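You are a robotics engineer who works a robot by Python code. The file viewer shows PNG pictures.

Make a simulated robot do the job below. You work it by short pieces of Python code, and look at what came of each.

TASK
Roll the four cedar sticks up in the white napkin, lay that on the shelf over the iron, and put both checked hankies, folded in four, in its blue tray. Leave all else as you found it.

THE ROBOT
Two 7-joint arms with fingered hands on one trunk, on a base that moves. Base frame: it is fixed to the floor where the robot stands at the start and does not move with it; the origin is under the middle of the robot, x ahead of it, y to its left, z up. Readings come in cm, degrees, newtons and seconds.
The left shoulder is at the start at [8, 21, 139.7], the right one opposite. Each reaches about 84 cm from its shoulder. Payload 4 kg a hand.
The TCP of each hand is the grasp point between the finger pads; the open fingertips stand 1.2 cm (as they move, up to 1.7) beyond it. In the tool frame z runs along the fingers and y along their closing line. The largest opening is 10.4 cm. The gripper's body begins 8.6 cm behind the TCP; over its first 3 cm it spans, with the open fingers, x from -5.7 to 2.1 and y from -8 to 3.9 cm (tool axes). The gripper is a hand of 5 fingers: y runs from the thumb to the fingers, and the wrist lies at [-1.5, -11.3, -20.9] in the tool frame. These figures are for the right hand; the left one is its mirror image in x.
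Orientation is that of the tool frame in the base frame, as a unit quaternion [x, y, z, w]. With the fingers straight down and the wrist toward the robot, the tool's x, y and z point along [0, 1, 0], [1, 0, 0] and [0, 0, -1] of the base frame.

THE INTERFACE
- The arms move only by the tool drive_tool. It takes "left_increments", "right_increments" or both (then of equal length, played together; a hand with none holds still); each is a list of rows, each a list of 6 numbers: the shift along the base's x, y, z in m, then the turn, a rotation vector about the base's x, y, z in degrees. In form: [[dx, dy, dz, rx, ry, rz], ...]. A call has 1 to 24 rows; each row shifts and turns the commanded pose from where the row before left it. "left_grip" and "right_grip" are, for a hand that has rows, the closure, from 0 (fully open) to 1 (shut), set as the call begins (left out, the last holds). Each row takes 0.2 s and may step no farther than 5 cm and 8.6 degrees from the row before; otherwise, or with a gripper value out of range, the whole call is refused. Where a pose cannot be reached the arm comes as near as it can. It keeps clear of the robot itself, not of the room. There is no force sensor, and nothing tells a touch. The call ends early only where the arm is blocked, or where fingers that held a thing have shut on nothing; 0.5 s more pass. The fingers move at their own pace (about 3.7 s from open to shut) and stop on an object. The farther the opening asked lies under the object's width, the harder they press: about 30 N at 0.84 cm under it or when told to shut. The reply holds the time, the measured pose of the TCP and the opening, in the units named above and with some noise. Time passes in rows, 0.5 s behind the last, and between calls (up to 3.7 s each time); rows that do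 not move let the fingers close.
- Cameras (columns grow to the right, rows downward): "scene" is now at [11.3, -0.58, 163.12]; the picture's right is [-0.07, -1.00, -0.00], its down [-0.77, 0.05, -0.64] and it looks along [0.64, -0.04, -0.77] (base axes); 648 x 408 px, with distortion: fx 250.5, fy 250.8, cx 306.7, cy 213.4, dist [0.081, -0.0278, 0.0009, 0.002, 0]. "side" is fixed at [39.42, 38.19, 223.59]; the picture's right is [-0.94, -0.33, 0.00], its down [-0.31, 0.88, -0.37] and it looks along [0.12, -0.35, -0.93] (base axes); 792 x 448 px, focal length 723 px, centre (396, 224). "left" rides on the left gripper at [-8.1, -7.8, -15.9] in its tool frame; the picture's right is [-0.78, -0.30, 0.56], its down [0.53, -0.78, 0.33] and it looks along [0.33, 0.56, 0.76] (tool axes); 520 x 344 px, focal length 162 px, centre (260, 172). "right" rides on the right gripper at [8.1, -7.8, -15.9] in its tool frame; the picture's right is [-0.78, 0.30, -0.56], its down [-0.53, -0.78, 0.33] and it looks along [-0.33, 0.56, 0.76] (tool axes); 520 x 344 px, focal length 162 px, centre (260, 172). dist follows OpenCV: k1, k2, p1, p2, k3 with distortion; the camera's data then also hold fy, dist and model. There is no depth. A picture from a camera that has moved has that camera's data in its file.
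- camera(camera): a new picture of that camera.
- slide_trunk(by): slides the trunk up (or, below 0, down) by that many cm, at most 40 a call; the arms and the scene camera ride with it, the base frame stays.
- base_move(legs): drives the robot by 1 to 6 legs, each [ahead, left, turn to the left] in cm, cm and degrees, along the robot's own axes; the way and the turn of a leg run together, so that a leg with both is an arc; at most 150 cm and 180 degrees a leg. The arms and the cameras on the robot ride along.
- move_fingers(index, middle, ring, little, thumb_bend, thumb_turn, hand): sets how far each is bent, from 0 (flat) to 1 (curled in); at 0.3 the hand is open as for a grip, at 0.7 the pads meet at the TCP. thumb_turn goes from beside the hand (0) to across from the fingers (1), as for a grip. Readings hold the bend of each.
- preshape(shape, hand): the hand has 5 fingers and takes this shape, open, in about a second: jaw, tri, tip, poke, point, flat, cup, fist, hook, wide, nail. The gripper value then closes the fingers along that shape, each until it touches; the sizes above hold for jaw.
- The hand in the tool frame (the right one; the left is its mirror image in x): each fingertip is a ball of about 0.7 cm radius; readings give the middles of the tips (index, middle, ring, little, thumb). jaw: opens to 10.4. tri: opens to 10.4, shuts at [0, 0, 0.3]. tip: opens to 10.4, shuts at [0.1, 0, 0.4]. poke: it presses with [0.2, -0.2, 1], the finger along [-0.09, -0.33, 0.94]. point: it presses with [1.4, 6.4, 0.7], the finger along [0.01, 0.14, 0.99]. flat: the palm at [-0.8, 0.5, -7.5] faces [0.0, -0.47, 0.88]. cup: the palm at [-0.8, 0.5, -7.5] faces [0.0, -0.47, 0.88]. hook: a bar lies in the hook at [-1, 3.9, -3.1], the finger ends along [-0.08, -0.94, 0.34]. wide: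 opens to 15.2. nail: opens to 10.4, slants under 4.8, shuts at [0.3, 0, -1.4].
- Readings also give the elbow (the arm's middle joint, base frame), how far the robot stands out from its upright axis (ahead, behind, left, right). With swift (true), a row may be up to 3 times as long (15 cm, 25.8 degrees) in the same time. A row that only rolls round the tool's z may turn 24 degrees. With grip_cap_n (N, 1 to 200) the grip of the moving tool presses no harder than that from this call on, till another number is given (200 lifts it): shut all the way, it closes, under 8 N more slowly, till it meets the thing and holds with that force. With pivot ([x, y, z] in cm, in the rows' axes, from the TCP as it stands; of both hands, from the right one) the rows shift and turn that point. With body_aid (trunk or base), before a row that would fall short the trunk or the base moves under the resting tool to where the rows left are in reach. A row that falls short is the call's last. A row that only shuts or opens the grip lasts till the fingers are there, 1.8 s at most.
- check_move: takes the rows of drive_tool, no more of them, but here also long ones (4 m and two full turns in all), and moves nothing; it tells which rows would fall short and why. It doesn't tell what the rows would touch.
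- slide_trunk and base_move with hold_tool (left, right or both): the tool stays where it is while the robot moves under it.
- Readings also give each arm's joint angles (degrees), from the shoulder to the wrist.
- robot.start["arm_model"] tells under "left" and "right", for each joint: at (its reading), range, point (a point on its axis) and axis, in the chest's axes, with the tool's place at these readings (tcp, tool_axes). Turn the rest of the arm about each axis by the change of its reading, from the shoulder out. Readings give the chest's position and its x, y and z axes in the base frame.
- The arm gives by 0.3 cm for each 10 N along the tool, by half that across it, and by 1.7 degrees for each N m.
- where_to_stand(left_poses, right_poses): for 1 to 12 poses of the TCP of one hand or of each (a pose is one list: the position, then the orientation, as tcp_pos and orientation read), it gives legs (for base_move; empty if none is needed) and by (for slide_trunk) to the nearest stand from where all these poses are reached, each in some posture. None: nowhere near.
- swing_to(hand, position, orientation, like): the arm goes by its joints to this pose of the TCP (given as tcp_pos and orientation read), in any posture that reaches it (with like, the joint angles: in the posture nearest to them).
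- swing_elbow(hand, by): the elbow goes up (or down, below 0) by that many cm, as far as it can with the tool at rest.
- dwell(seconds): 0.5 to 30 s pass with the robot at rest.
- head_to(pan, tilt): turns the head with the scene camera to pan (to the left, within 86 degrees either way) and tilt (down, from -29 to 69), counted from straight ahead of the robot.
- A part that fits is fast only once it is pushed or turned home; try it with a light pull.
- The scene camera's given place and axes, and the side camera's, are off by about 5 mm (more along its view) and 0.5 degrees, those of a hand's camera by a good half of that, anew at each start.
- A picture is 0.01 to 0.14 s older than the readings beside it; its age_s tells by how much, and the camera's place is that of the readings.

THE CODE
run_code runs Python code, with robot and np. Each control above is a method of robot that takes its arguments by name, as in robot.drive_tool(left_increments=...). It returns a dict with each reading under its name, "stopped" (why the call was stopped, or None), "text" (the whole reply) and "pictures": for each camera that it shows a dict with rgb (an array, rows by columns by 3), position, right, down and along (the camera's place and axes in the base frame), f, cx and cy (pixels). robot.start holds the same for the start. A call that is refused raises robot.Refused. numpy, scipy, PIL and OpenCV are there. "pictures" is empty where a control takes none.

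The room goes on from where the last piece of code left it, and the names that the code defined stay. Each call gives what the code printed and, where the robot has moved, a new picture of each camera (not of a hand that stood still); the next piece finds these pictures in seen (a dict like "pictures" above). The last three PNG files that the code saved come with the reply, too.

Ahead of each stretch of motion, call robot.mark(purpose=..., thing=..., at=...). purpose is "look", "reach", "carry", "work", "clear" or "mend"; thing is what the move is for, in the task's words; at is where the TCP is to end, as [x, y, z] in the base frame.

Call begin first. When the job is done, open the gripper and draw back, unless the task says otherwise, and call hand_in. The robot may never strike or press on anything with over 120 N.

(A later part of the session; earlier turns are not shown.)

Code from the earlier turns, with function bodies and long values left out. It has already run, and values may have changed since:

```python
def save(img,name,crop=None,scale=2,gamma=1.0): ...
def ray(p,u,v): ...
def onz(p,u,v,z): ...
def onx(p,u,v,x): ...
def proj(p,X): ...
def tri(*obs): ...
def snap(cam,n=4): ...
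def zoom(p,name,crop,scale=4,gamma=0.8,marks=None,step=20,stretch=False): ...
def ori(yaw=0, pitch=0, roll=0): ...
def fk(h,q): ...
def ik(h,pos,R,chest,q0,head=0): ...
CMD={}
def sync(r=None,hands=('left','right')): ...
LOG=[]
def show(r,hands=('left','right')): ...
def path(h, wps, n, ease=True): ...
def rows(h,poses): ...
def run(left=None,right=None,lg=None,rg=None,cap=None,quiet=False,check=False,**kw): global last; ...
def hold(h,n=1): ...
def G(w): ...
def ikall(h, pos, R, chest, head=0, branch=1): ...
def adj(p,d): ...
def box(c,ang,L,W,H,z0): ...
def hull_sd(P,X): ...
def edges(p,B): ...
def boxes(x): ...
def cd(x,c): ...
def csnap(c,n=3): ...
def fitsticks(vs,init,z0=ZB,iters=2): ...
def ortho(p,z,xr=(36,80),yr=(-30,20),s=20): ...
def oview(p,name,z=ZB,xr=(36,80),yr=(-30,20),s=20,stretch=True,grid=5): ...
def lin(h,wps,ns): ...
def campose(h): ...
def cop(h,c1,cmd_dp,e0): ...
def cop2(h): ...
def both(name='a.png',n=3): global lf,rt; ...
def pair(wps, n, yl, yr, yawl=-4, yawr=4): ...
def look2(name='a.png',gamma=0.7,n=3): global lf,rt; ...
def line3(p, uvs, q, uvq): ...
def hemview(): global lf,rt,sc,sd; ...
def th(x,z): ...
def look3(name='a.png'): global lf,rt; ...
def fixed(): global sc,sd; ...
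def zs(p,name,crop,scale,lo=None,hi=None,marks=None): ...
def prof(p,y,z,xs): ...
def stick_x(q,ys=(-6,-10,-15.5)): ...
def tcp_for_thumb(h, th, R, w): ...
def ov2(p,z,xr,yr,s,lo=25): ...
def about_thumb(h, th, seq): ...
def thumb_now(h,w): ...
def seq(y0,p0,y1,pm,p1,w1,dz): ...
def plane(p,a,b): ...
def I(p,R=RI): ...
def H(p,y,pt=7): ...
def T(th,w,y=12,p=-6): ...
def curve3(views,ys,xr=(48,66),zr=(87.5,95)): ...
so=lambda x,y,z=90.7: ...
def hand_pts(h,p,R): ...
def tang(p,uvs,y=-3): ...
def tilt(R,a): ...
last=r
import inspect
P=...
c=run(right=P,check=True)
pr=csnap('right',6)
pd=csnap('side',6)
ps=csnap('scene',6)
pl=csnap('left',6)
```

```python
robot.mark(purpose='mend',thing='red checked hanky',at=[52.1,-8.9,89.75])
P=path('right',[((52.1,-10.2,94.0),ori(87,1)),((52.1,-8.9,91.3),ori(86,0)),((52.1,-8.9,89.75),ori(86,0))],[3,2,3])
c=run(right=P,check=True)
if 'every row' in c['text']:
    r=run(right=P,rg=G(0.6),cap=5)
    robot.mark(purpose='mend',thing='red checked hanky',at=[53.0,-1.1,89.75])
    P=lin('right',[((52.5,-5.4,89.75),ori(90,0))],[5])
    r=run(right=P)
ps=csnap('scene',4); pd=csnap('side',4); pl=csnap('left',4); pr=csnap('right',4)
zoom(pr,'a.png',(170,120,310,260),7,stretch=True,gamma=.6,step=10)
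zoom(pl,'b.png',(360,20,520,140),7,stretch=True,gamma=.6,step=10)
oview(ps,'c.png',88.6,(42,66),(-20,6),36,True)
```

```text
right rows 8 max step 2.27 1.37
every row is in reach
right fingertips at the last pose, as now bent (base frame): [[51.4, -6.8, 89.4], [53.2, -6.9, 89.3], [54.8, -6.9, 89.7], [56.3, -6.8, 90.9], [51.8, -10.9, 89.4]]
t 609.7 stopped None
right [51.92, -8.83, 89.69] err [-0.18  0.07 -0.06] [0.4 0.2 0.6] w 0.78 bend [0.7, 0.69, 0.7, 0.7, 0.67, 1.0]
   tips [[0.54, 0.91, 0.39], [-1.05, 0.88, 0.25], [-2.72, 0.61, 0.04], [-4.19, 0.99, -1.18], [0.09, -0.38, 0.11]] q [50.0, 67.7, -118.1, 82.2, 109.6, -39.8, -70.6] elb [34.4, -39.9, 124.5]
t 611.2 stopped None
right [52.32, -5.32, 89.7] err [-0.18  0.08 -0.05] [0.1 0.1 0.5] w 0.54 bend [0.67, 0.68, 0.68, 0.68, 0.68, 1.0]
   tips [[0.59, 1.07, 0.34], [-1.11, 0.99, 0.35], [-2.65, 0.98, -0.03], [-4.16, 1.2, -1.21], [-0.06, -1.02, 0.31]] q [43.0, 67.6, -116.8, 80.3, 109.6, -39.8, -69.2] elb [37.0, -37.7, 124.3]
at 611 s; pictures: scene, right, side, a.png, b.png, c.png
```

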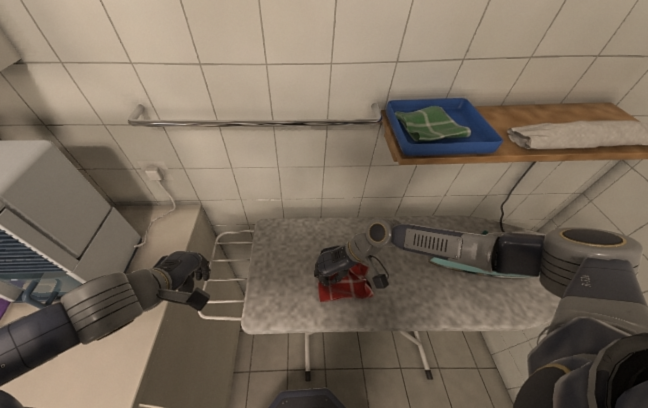

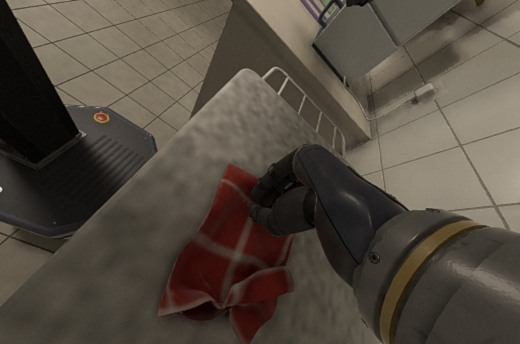

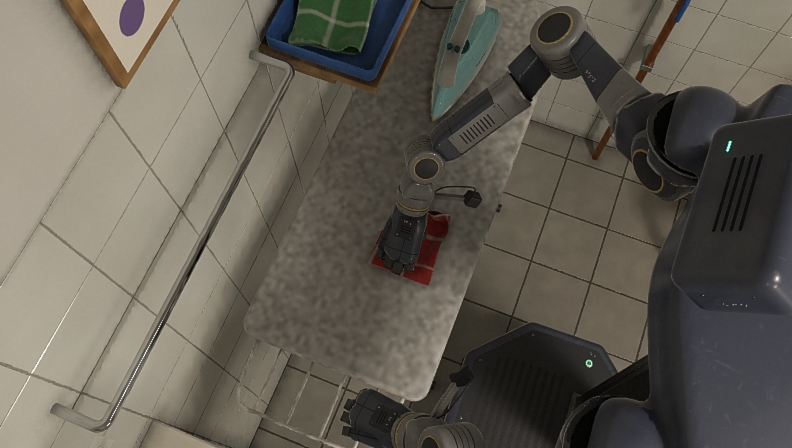

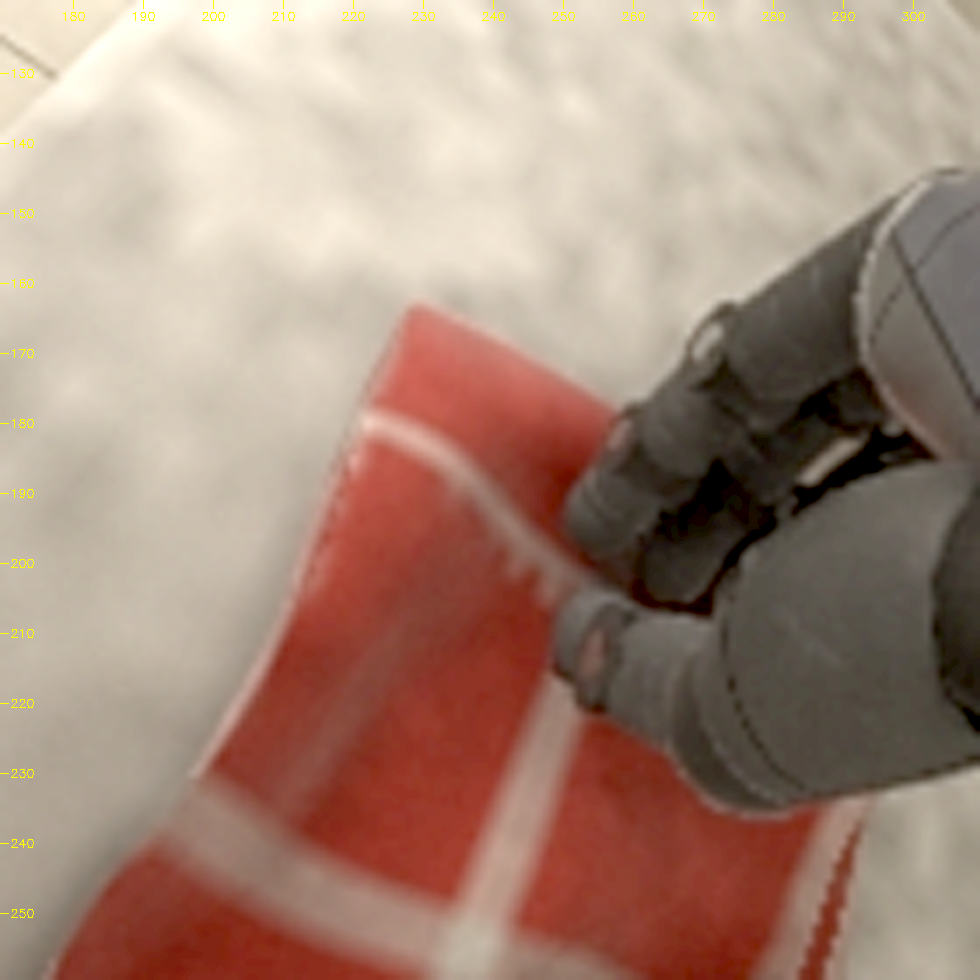

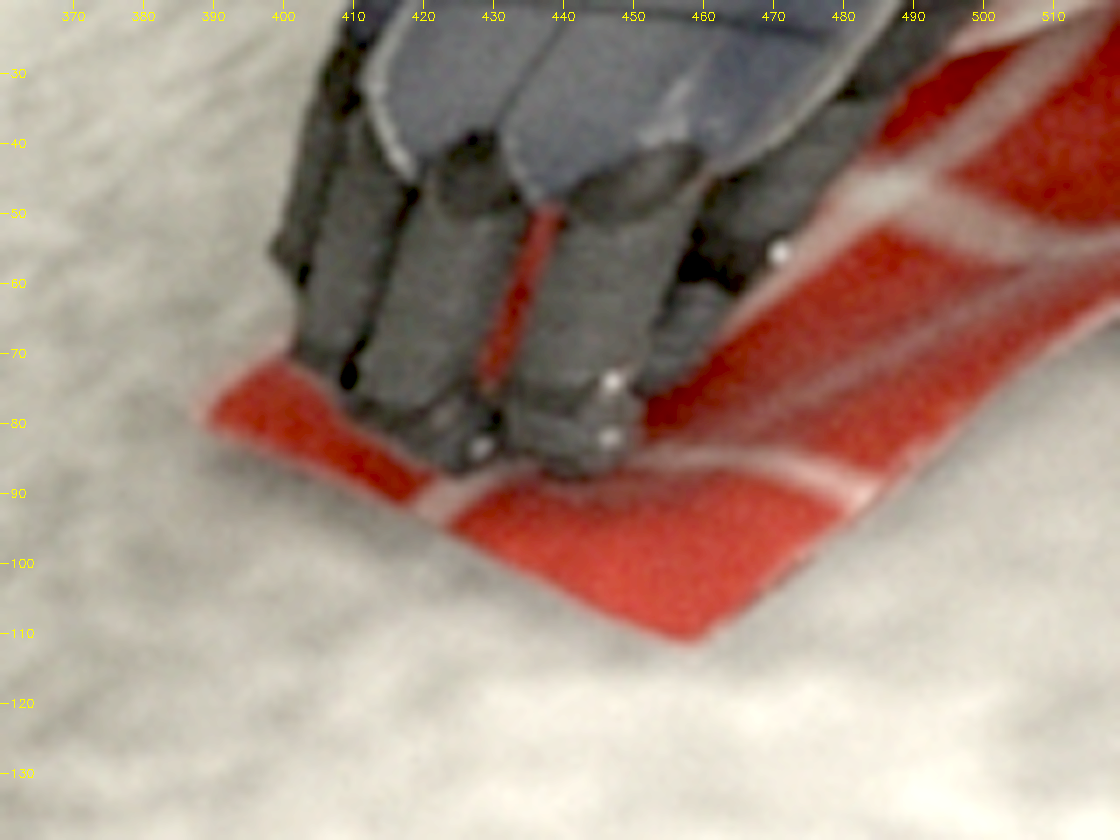

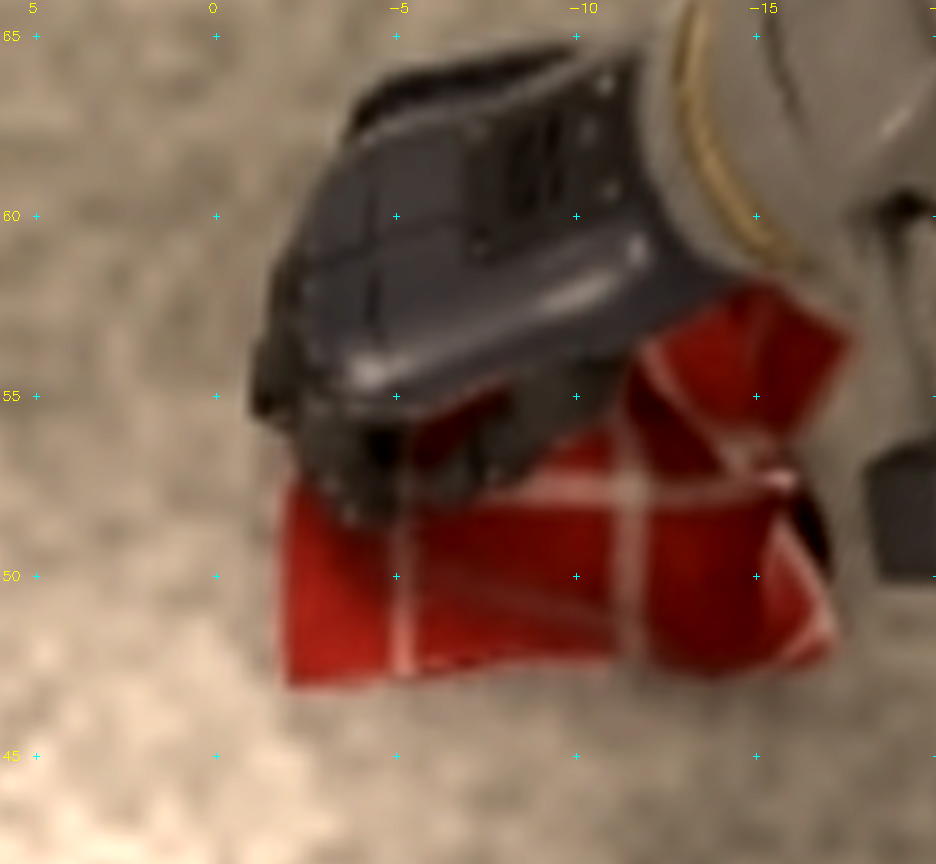

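```python
ps=csnap('scene',5); pd=csnap('side',5); pl=csnap('left',5); pr=csnap('right',5)
show(last,['right']); print(CMD['right'][0])
zoom(pr,'a.png',(140,150,320,344),5,stretch=True,gamma=.6,step=10)
zoom(pd,'b.png',(360,195,465,295),10,stretch=True,gamma=.7,step=10)
zoom(pl,'c.png',(380,0,520,120),8,stretch=True,gamma=.6,step=10)
for r_ in LOG[-40:]:
    print(r_['time'],r_['right_tcp_pos'],r_['right_gripper_width'],r_['right_bend'])
```

```text
t 611.2 stopped None
right [52.32, -5.32, 89.7] err [-0.18  0.08 -0.05] [0.1 0.1 0.5] w 0.54 bend [0.67, 0.68, 0.68, 0.68, 0.68, 1.0]
   tips [[0.59, 1.07, 0.34], [-1.11, 0.99, 0.35], [-2.65, 0.98, -0.03], [-4.16, 1.2, -1.21], [-0.06, -1.02, 0.31]] q [43.0, 67.6, -116.8, 80.3, 109.6, -39.8, -69.2] elb [37.0, -37.7, 124.3]
[52.5  -5.4  89.75]
502.8 [48.14, -10.6, 89.7] 2.51 [0.6, 0.61, 0.61, 0.61, 0.6, 1.0]
506.2 [58.9, -0.92, 97.4] 4.51 [0.52, 0.52, 0.52, 0.53, 0.52, 1.0]
508.1 [57.03, 8.32, 94.37] 4.51 [0.52, 0.52, 0.52, 0.53, 0.52, 1.0]
511.2 [57.06, 8.33, 94.37] 4.51 [0.52, 0.52, 0.52, 0.53, 0.52, 1.0]
516.2 [57.08, 8.36, 94.36] 4.51 [0.52, 0.52, 0.52, 0.53, 0.52, 1.0]
518.3 [50.37, 11.96, 89.17] 3.78 [0.56, 0.56, 0.55, 0.55, 0.56, 1.0]
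520.4 [50.57, 10.66, 89.22] 0.0 [0.68, 0.7, 0.72, 0.72, 0.7, 1.0]
522.2 [50.88, 8.26, 92.89] 0.0 [0.69, 0.7, 0.72, 0.72, 0.7, 1.0]
525.9 [52.5, -8.01, 93.47] 0.0 [0.69, 0.7, 0.72, 0.72, 0.7, 1.0]
527.8 [53.02, -10.78, 90.02] 0.0 [0.69, 0.7, 0.72, 0.72, 0.7, 1.0]
530.2 [53.41, -14.17, 89.96] 2.38 [0.61, 0.61, 0.61, 0.61, 0.61, 1.0]
532.7 [52.31, -2.91, 94.82] 4.51 [0.52, 0.52, 0.52, 0.53, 0.53, 1.0]
534.3 [52.05, -2.12, 89.19] 3.4 [0.58, 0.58, 0.57, 0.57, 0.57, 1.0]
536.2 [52.35, -3.57, 89.24] 0.0 [0.68, 0.69, 0.72, 0.72, 0.68, 1.0]
538.1 [52.77, -6.12, 94.87] 0.0 [0.7, 0.7, 0.72, 0.72, 0.69, 1.0]
543.2 [77.89, -29.76, 138.84] 0.0 [0.7, 0.7, 0.72, 0.72, 0.69, 1.0]
548.0 [68.59, -29.61, 126.42] 0.0 [0.7, 0.7, 0.72, 0.72, 0.69, 1.0]
549.3 [70.81, -29.74, 126.29] 0.0 [0.7, 0.7, 0.72, 0.72, 0.69, 1.0]
552.2 [66.35, -27.91, 132.9] 2.05 [0.62, 0.62, 0.63, 0.62, 0.63, 1.0]
559.1 [77.65, 16.5, 129.86] 3.48 [0.56, 0.56, 0.56, 0.56, 0.57, 1.0]
561.7 [78.34, 16.51, 124.83] 3.48 [0.56, 0.56, 0.56, 0.56, 0.57, 1.0]
564.2 [78.69, 16.43, 124.87] 0.0 [0.62, 0.68, 0.7, 0.72, 0.69, 1.0]
568.0 [78.56, 16.49, 128.17] 0.0 [0.7, 0.71, 0.71, 0.72, 0.68, 1.0]
574.4 [65.24, -6.01, 117.05] 0.0 [0.7, 0.71, 0.71, 0.72, 0.7, 1.0]
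576.9 [65.17, -9.46, 103.5] 0.0 [0.7, 0.71, 0.71, 0.72, 0.7, 1.0]
580.8 [51.47, -9.66, 89.92] 0.0 [0.7, 0.71, 0.71, 0.72, 0.7, 1.0]
583.1 [47.7, -9.65, 89.79] 2.3 [0.61, 0.61, 0.61, 0.61, 0.61, 1.0]
587.5 [54.74, 9.52, 93.97] 3.73 [0.55, 0.55, 0.55, 0.55, 0.56, 1.0]
589.2 [54.39, 11.59, 89.18] 3.75 [0.56, 0.56, 0.55, 0.55, 0.56, 1.0]
591.3 [54.47, 10.27, 89.26] 0.0 [0.67, 0.71, 0.72, 0.72, 0.7, 1.0]
593.0 [54.38, 7.96, 92.96] 0.0 [0.67, 0.71, 0.72, 0.72, 0.7, 1.0]
595.0 [54.2, 11.07, 91.73] 4.46 [0.53, 0.53, 0.52, 0.53, 0.52, 1.0]
596.3 [54.17, 10.96, 89.27] 4.51 [0.53, 0.54, 0.52, 0.53, 0.52, 1.0]
598.6 [54.23, 9.24, 89.25] 1.08 [0.47, 0.71, 0.72, 0.72, 0.7, 1.0]
600.8 [54.25, 7.27, 92.98] 0.24 [0.56, 0.73, 0.69, 0.69, 0.7, 1.0]
603.6 [53.86, -7.59, 92.53] 0.24 [0.56, 0.73, 0.69, 0.69, 0.7, 1.0]
604.6 [53.53, -8.38, 90.17] 0.24 [0.56, 0.73, 0.69, 0.69, 0.7, 1.0]
607.2 [52.19, -15.45, 95.5] 2.75 [0.61, 0.6, 0.6, 0.6, 0.6, 1.0]
609.7 [51.92, -8.83, 89.69] 0.78 [0.7, 0.69, 0.7, 0.7, 0.67, 1.0]
611.2 [52.32, -5.32, 89.7] 0.54 [0.67, 0.68, 0.68, 0.68, 0.68, 1.0]
at 611 s; pictures: a.png, b.png, c.png
```

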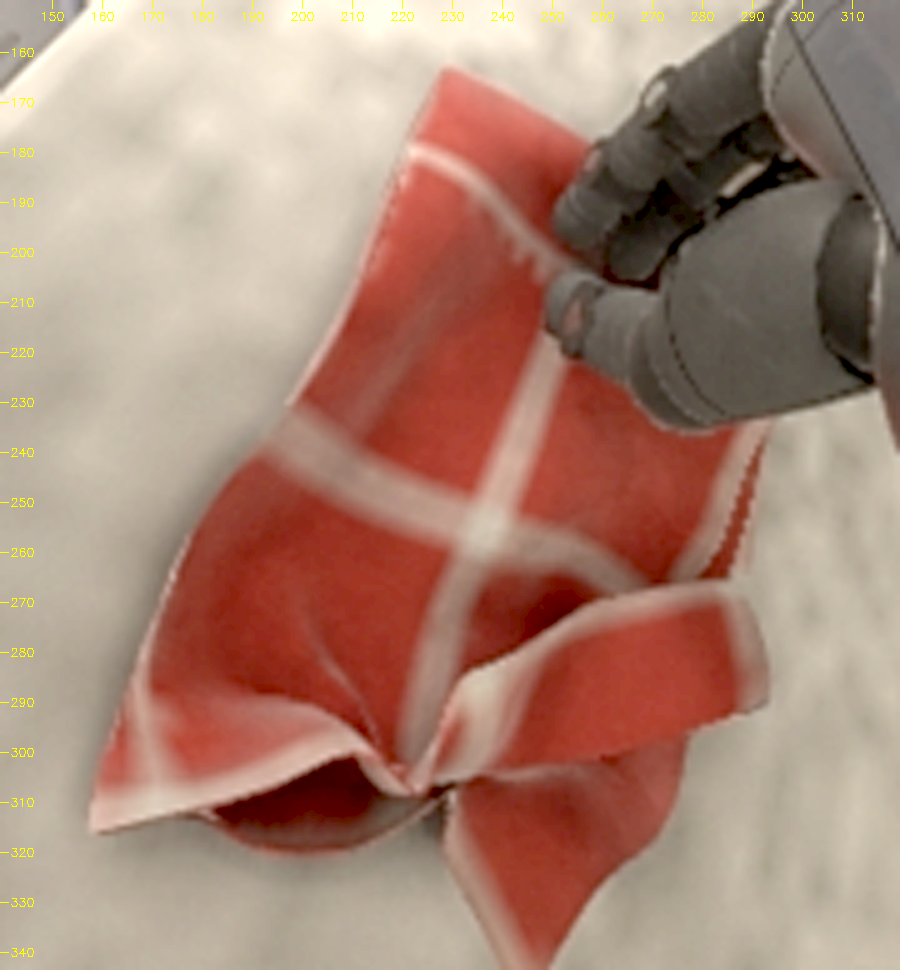

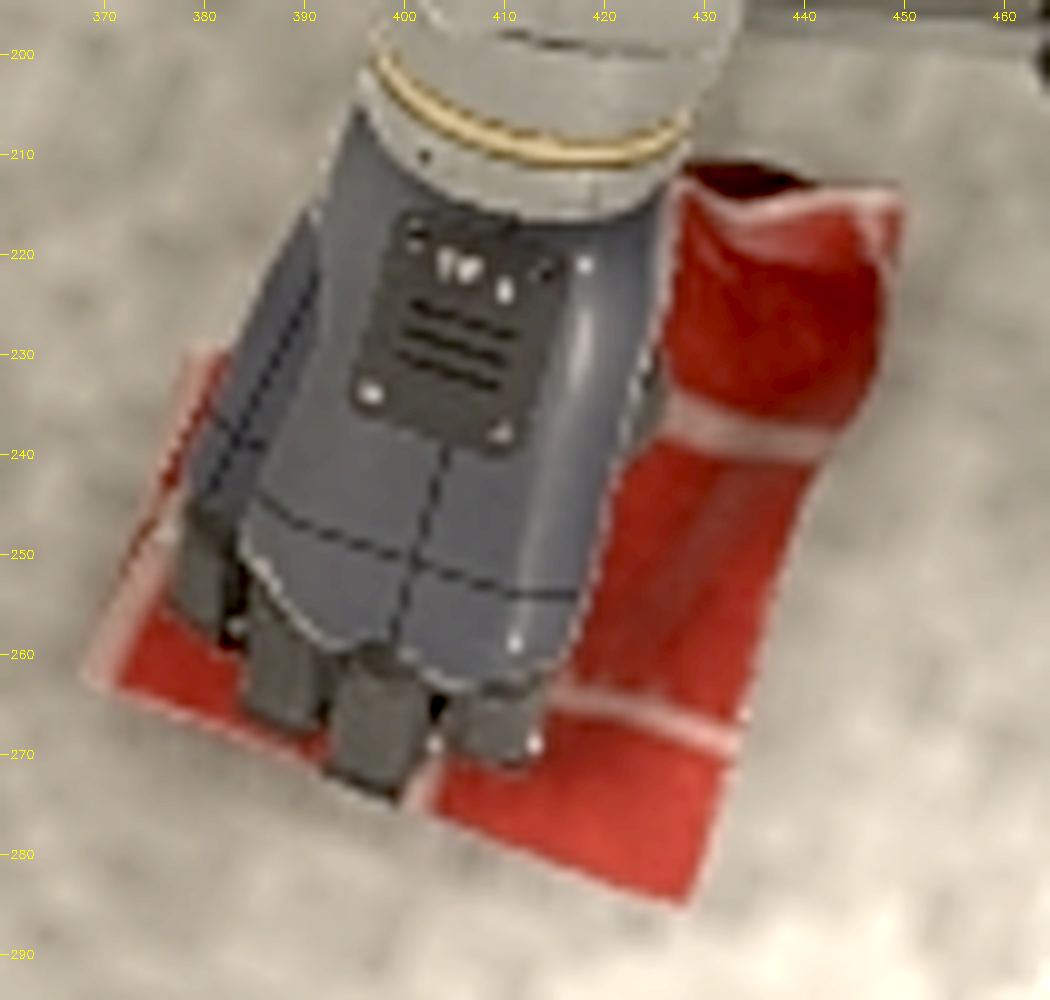

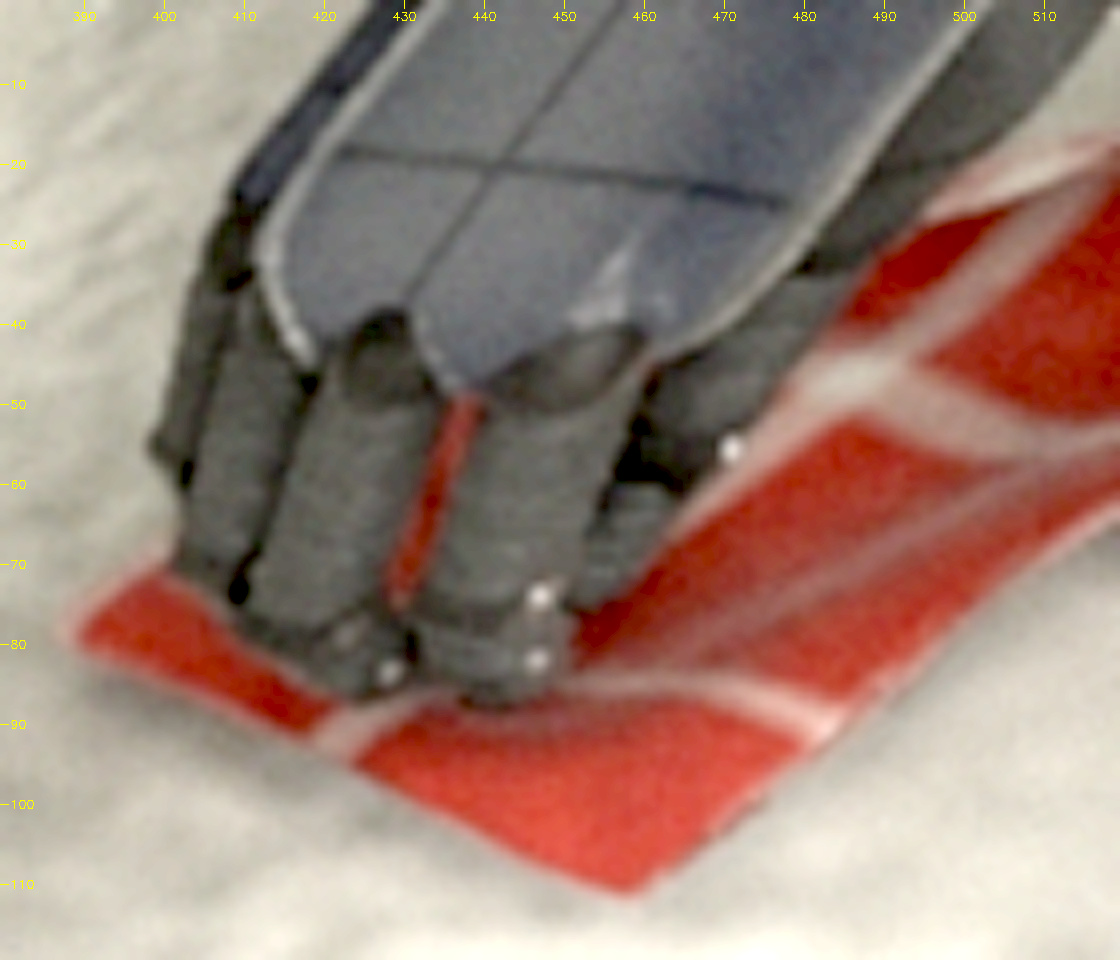

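```python
robot.mark(purpose='mend',thing='red checked hanky',at=[52.9,-1.5,89.27])
P=path('right',[((52.3,-6.0,90.9),ori(89,0)),((52.0,-8.4,90.8),ori(86,0)),((52.0,-8.4,89.27),ori(86,0))],[2,2,3])
r=run(right=P)
P=lin('right',[((52.35,-5.6,89.27),ori(89,0))],[5])
r=run(right=P)
ps=csnap('scene',4); pd=csnap('side',4); pl=csnap('left',4); pr=csnap('right',4)
zoom(pr,'a.png',(140,150,320,344),5,stretch=True,gamma=.6,step=10)
zoom(pl,'b.png',(360,20,520,140),7,stretch=True,gamma=.6,step=10)
oview(ps,'c.png',88.6,(42,66),(-20,6),36,True)
```

```text
t 612.9 stopped None
right [51.87, -8.3, 89.32] err [-0.13  0.1   0.05] [0.2 0.2 0.4] w 0.54 bend [0.67, 0.68, 0.68, 0.68, 0.68, 1.0]
   tips [[0.59, 1.07, 0.34], [-1.11, 0.99, 0.35], [-2.65, 0.98, -0.03], [-4.16, 1.2, -1.21], [-0.07, -0.99, 0.28]] q [49.0, 67.7, -118.5, 82.1, 109.4, -38.8, -69.7] elb [34.8, -39.6, 124.4]
t 614.5 stopped None
right [52.17, -5.55, 89.3] err [-0.18  0.05  0.03] [ 0.1 -0.1  0.3] w 0.57 bend [0.68, 0.68, 0.68, 0.68, 0.67, 1.0]
   tips [[0.59, 1.07, 0.34], [-1.11, 0.99, 0.35], [-2.65, 0.98, -0.03], [-4.16, 1.2, -1.21], [0.05, -1.1, 0.32]] q [43.6, 67.6, -117.7, 80.7, 109.3, -38.4, -68.6] elb [36.8, -37.9, 124.3]
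at 615 s; pictures: scene, right, side, a.png, b.png, c.png
```

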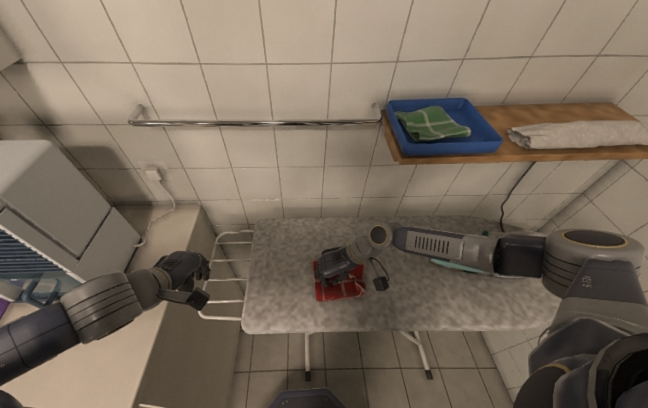

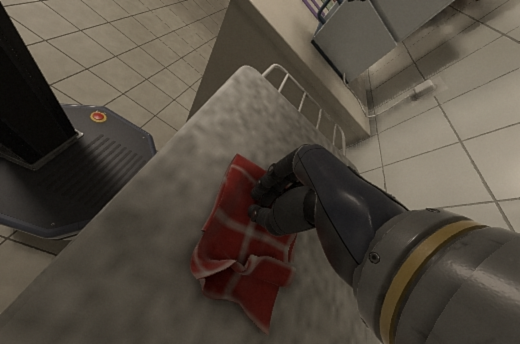

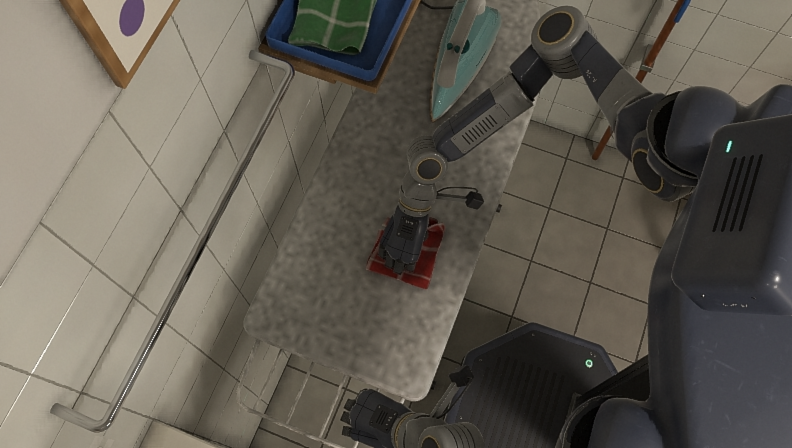

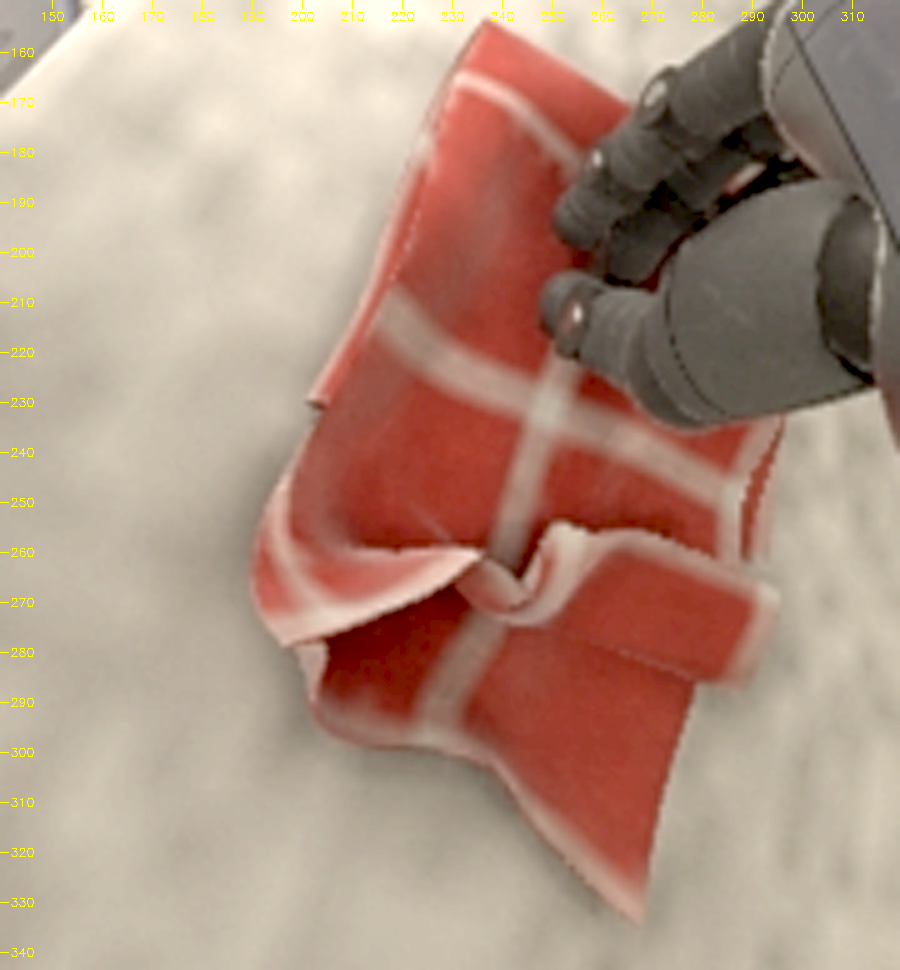

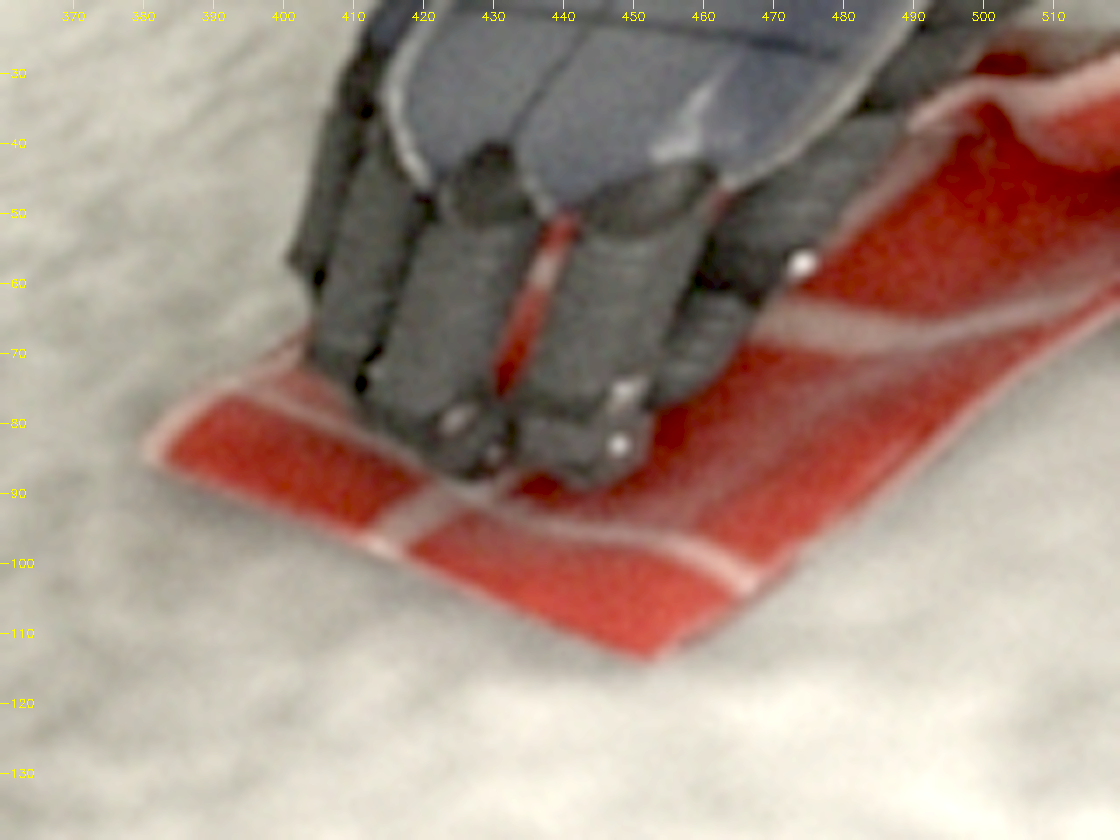

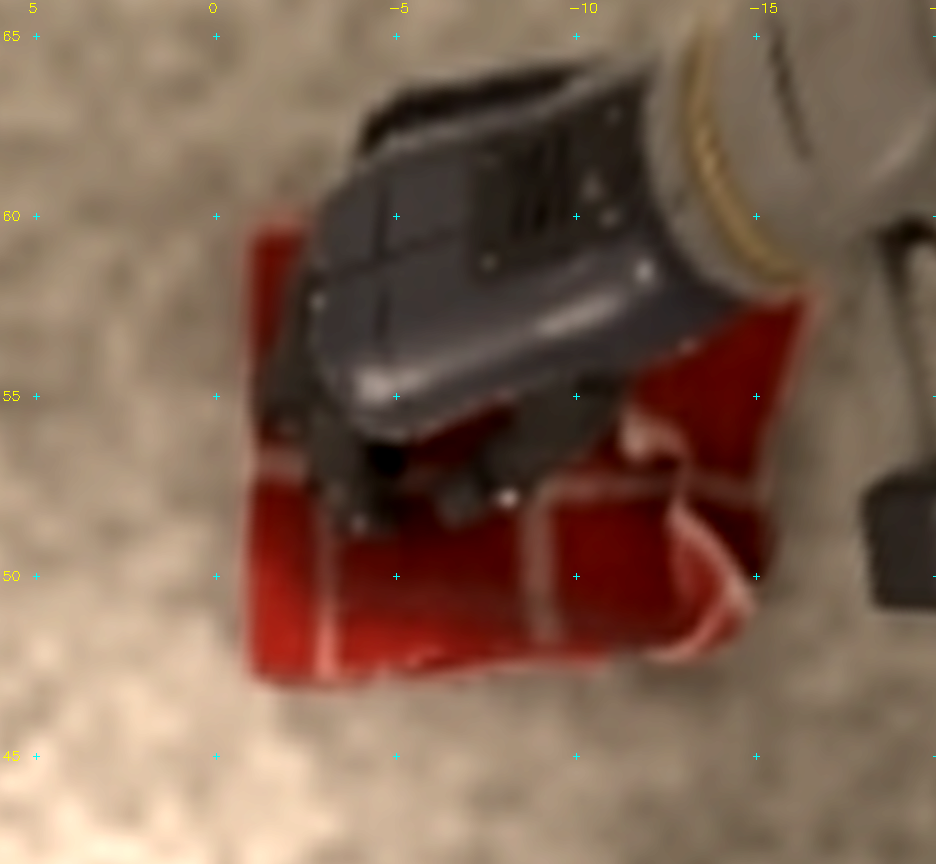

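```python
P=lin('right',[((52.8,-1.6,89.27),ori(94,0))],[7])
r=run(right=P)
ps=csnap('scene',4); pd=csnap('side',4); pl=csnap('left',4); pr=csnap('right',4)
zoom(pr,'a.png',(140,150,320,344),5,stretch=True,gamma=.6,step=10)
zoom(pl,'b.png',(360,20,520,140),7,stretch=True,gamma=.6,step=10)
oview(ps,'c.png',88.6,(42,66),(-20,6),36,True)
```

```text
t 616.3 stopped None
right [52.61, -1.43, 89.3] err [-0.19  0.17  0.03] [0.2 0.2 0.4] w 0.78 bend [0.68, 0.68, 0.68, 0.68, 0.67, 1.0]
   tips [[0.59, 1.07, 0.34], [-1.11, 0.99, 0.35], [-2.65, 0.98, -0.03], [-4.16, 1.2, -1.21], [-0.01, -1.04, 0.13]] q [35.6, 66.0, -114.1, 76.5, 109.1, -41.1, -68.8] elb [39.2, -34.9, 123.4]
at 616 s; pictures: scene, right, side, a.png, b.png, c.png
```

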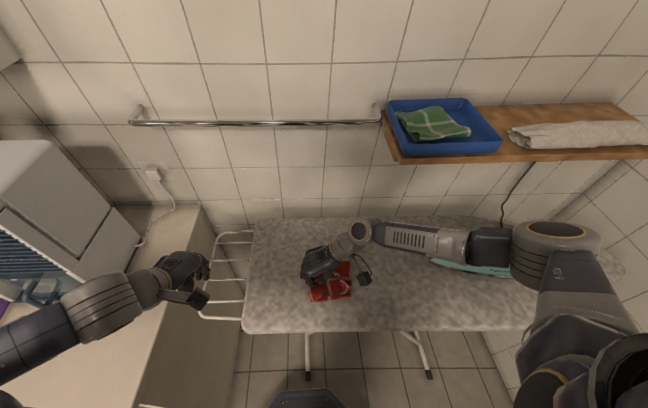

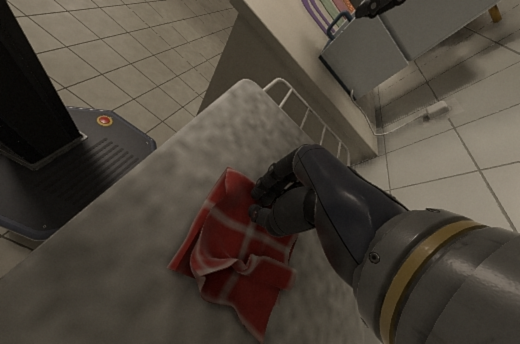

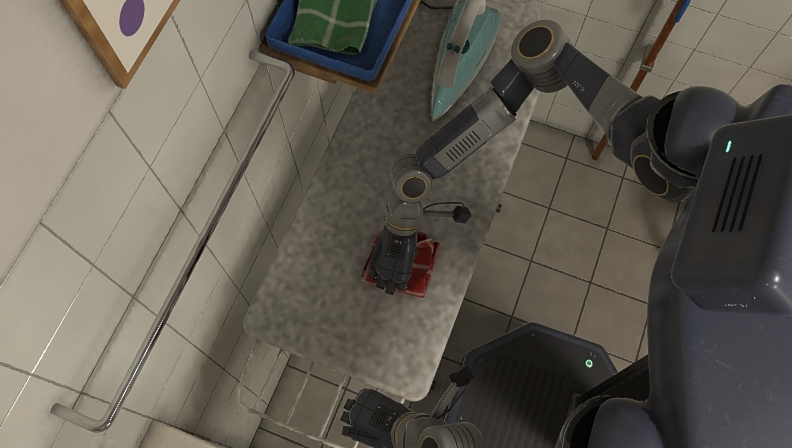

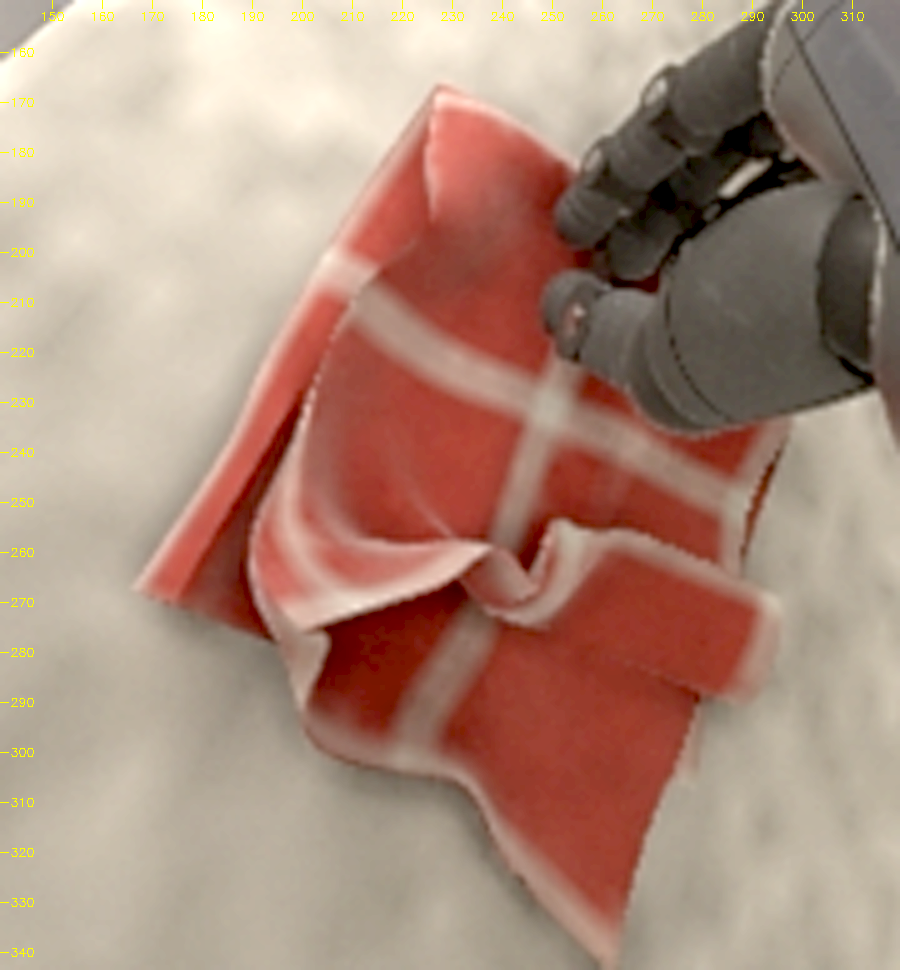

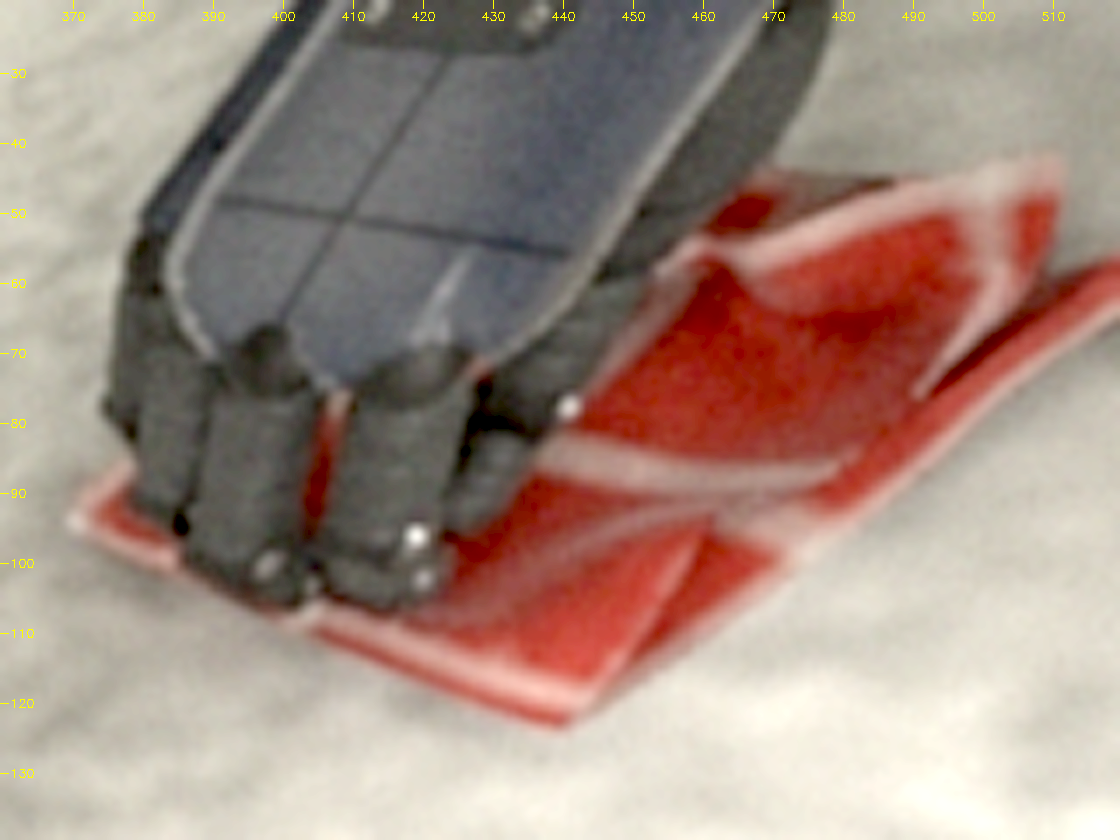

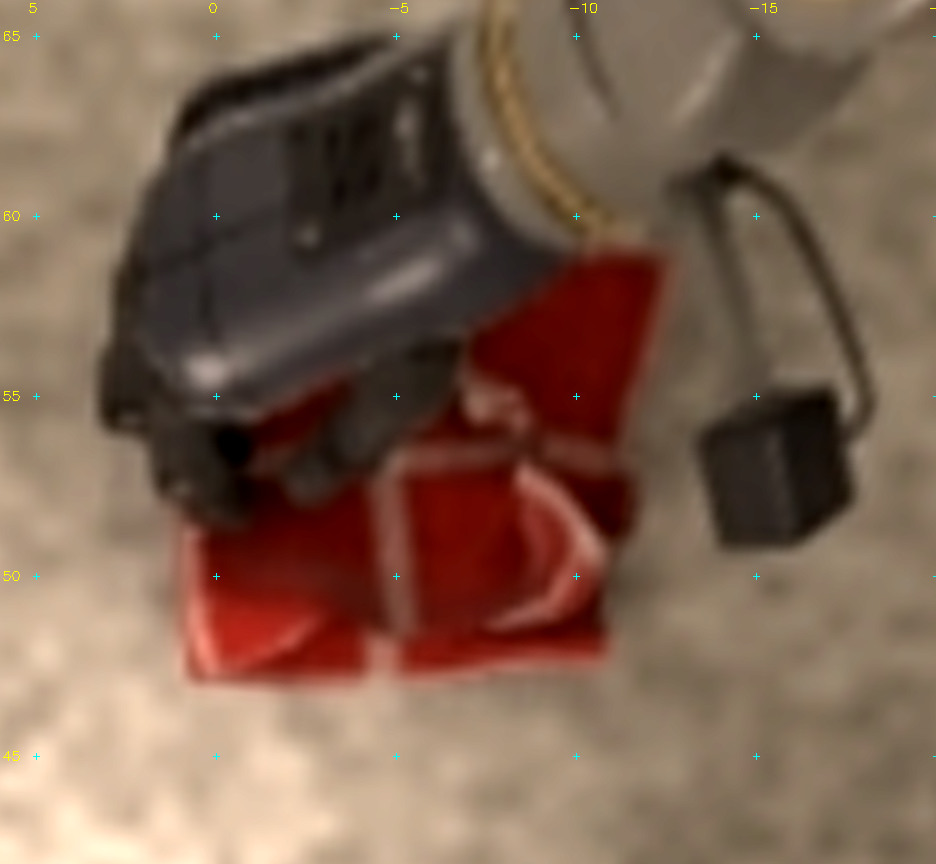

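```python
def sp(x,y,z=88.6): return (ps,*proj(ps,[[x,y,z]])[0])
print('near corner',tri((pr,198,275),sp(50.7,-10.7),(pl,510,43)))
print('hump',tri((pr,237,259),sp(53,-8.5)))
print('valley',tri((pr,244,272),sp(54.3,-8.6)))
print('midtop',tri((pr,251,254),sp(55.2,-7.0)))
for nm,(u,v) in dict(edge=(265,256),farc=(294,268),farfold=(289,288),foldmid=(258,279),q=(250,232),qfar=(285,250)).items():
    print(nm,[onz(pr,u,v,z).round(1) for z in (88.5,89.5,90.5)])
print('L2 far',onz(pr,262,342,88.3),'L2 mid',onz(pr,222,302,88.4),'bottom near',onz(pr,167,267,88.4),'bottom far',onz(pr,277,306,88.2))
zoom(pd,'a.png',(355,220,450,305),11,stretch=True,gamma=.7,step=10)
zoom(ps,'b.png',(295,240,365,310),14,stretch=True,gamma=.6,step=10)
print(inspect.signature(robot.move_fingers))
```

```text
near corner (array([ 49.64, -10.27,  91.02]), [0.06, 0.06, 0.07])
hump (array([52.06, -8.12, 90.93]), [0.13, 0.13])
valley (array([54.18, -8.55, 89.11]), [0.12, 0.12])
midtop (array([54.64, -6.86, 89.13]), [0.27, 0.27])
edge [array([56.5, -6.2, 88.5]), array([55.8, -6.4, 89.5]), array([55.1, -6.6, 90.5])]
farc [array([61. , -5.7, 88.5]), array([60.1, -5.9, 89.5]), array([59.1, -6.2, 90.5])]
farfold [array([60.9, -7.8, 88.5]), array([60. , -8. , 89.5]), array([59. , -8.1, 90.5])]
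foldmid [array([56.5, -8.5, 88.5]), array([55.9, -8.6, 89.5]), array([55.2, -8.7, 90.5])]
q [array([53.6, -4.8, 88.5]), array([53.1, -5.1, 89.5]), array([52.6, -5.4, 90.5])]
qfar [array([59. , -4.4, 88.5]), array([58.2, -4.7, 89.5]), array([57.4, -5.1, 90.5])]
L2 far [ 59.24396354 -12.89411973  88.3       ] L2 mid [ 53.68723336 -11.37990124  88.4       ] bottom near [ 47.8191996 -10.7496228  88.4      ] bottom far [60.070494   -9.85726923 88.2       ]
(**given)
at 616 s; pictures: a.png, b.png
```

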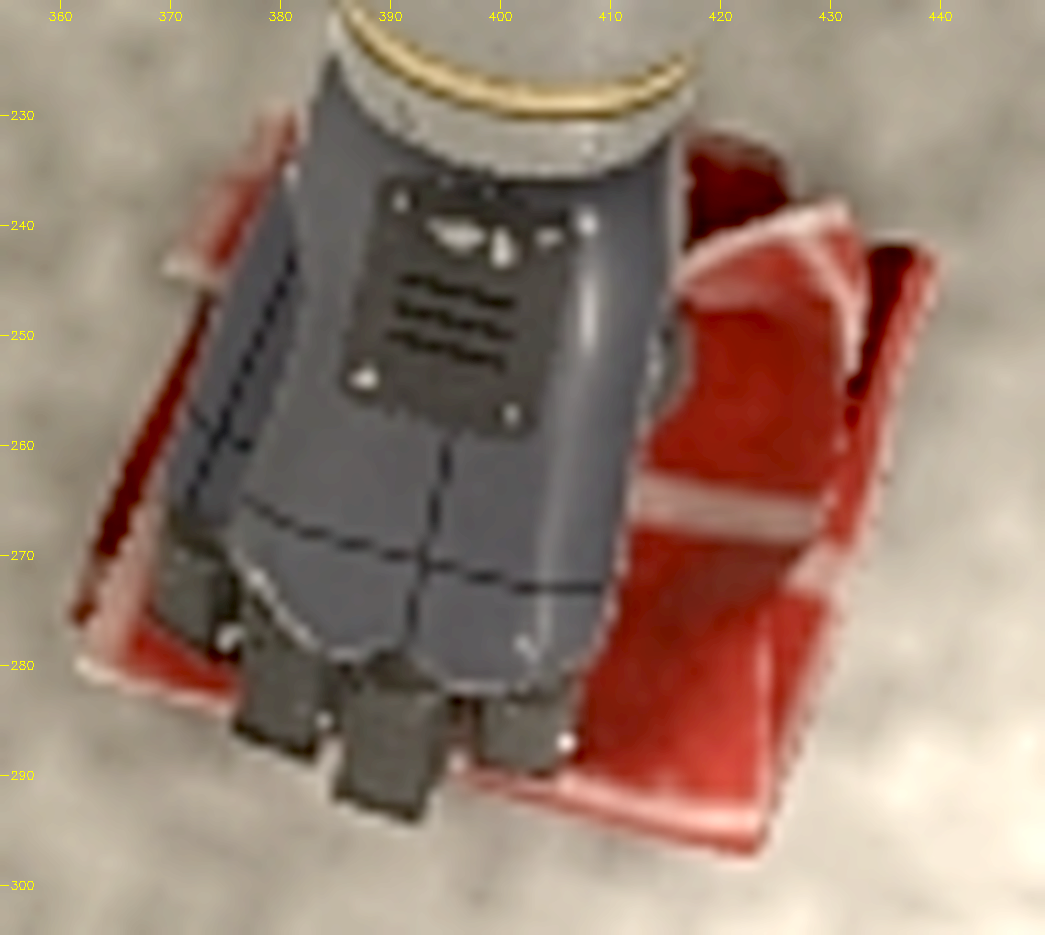

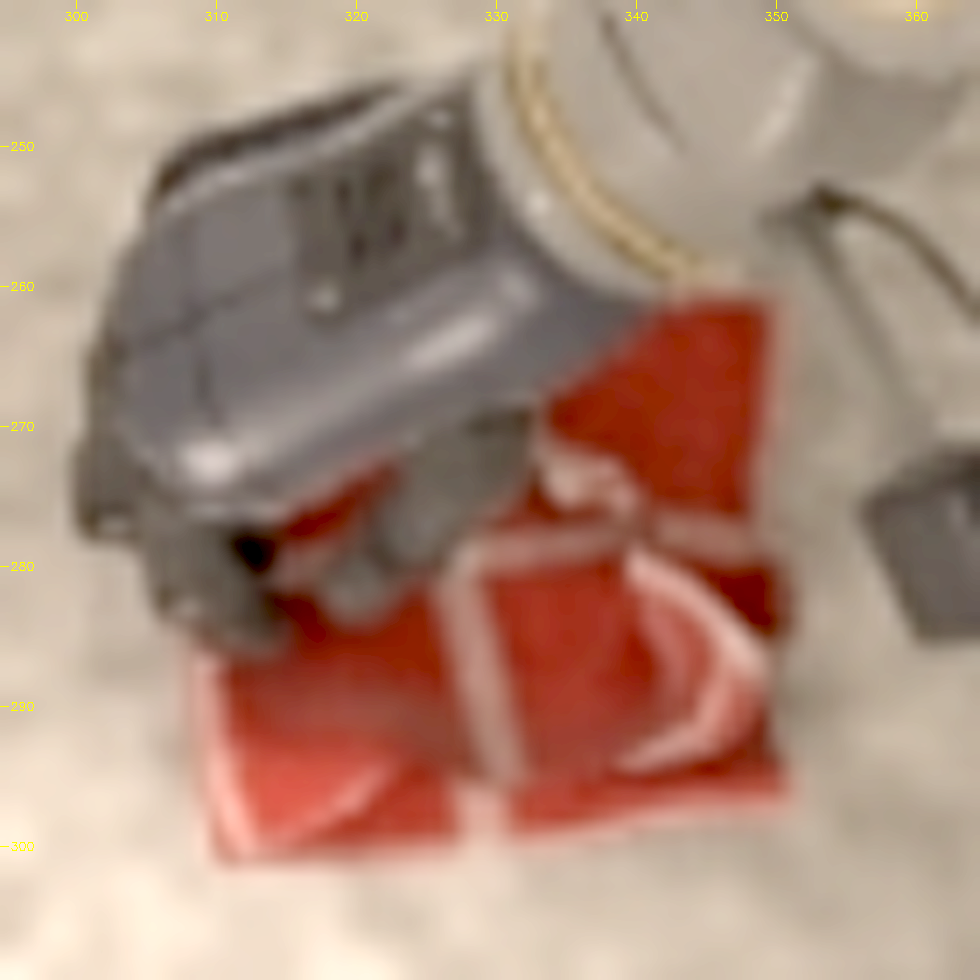

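```python
robot.mark(purpose='mend',thing='red checked hanky',at=[56.0,-3.4,89.3])
P=path('right',[((53.2,-1.7,90.8),ori(94,0)),((55.9,-3.2,90.8),ori(94,-2)),((56.0,-3.3,89.32),ori(94,-2))],[2,2,3])
r=run(right=P)
r=robot.move_fingers(thumb_bend=0.25,hand='right'); last=r; show(r,['right'])
ps=csnap('scene',4); pd=csnap('side',4); pl=csnap('left',4); pr=csnap('right',4)
zoom(pr,'a.png',(140,150,320,344),5,stretch=True,gamma=.6,step=10)
zoom(pl,'b.png',(360,20,520,140),7,stretch=True,gamma=.6,step=10)
oview(ps,'c.png',88.6,(42,66),(-20,6),36,True)
```

```text
t 618.3 stopped None
right [55.8, -3.2, 89.32] err [-0.2  0.1  0. ] [0.3 0.3 0.2] w 0.57 bend [0.68, 0.68, 0.68, 0.68, 0.68, 1.0]
   tips [[0.59, 1.07, 0.34], [-1.11, 0.99, 0.35], [-2.65, 0.98, -0.03], [-4.16, 1.2, -1.21], [0.02, -1.09, 0.24]] q [33.0, 67.1, -111.9, 69.4, 112.8, -45.2, -73.4] elb [40.1, -34.0, 124.0]
t 619.6 stopped None
right [55.82, -3.2, 89.32] err [-0.18  0.1   0.  ] [0.2 0.3 0.2] w 3.05 bend [0.68, 0.68, 0.68, 0.68, 0.34, 1.0]
   tips [[0.59, 1.07, 0.34], [-1.11, 0.99, 0.35], [-2.65, 0.98, -0.03], [-4.16, 1.2, -1.21], [-0.31, -3.5, 0.46]] q [33.0, 67.1, -112.0, 69.4, 112.7, -45.2, -73.3] elb [40.19, -34.0, 124.0]
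at 621 s; pictures: scene, right, side, a.png, b.png, c.png
```

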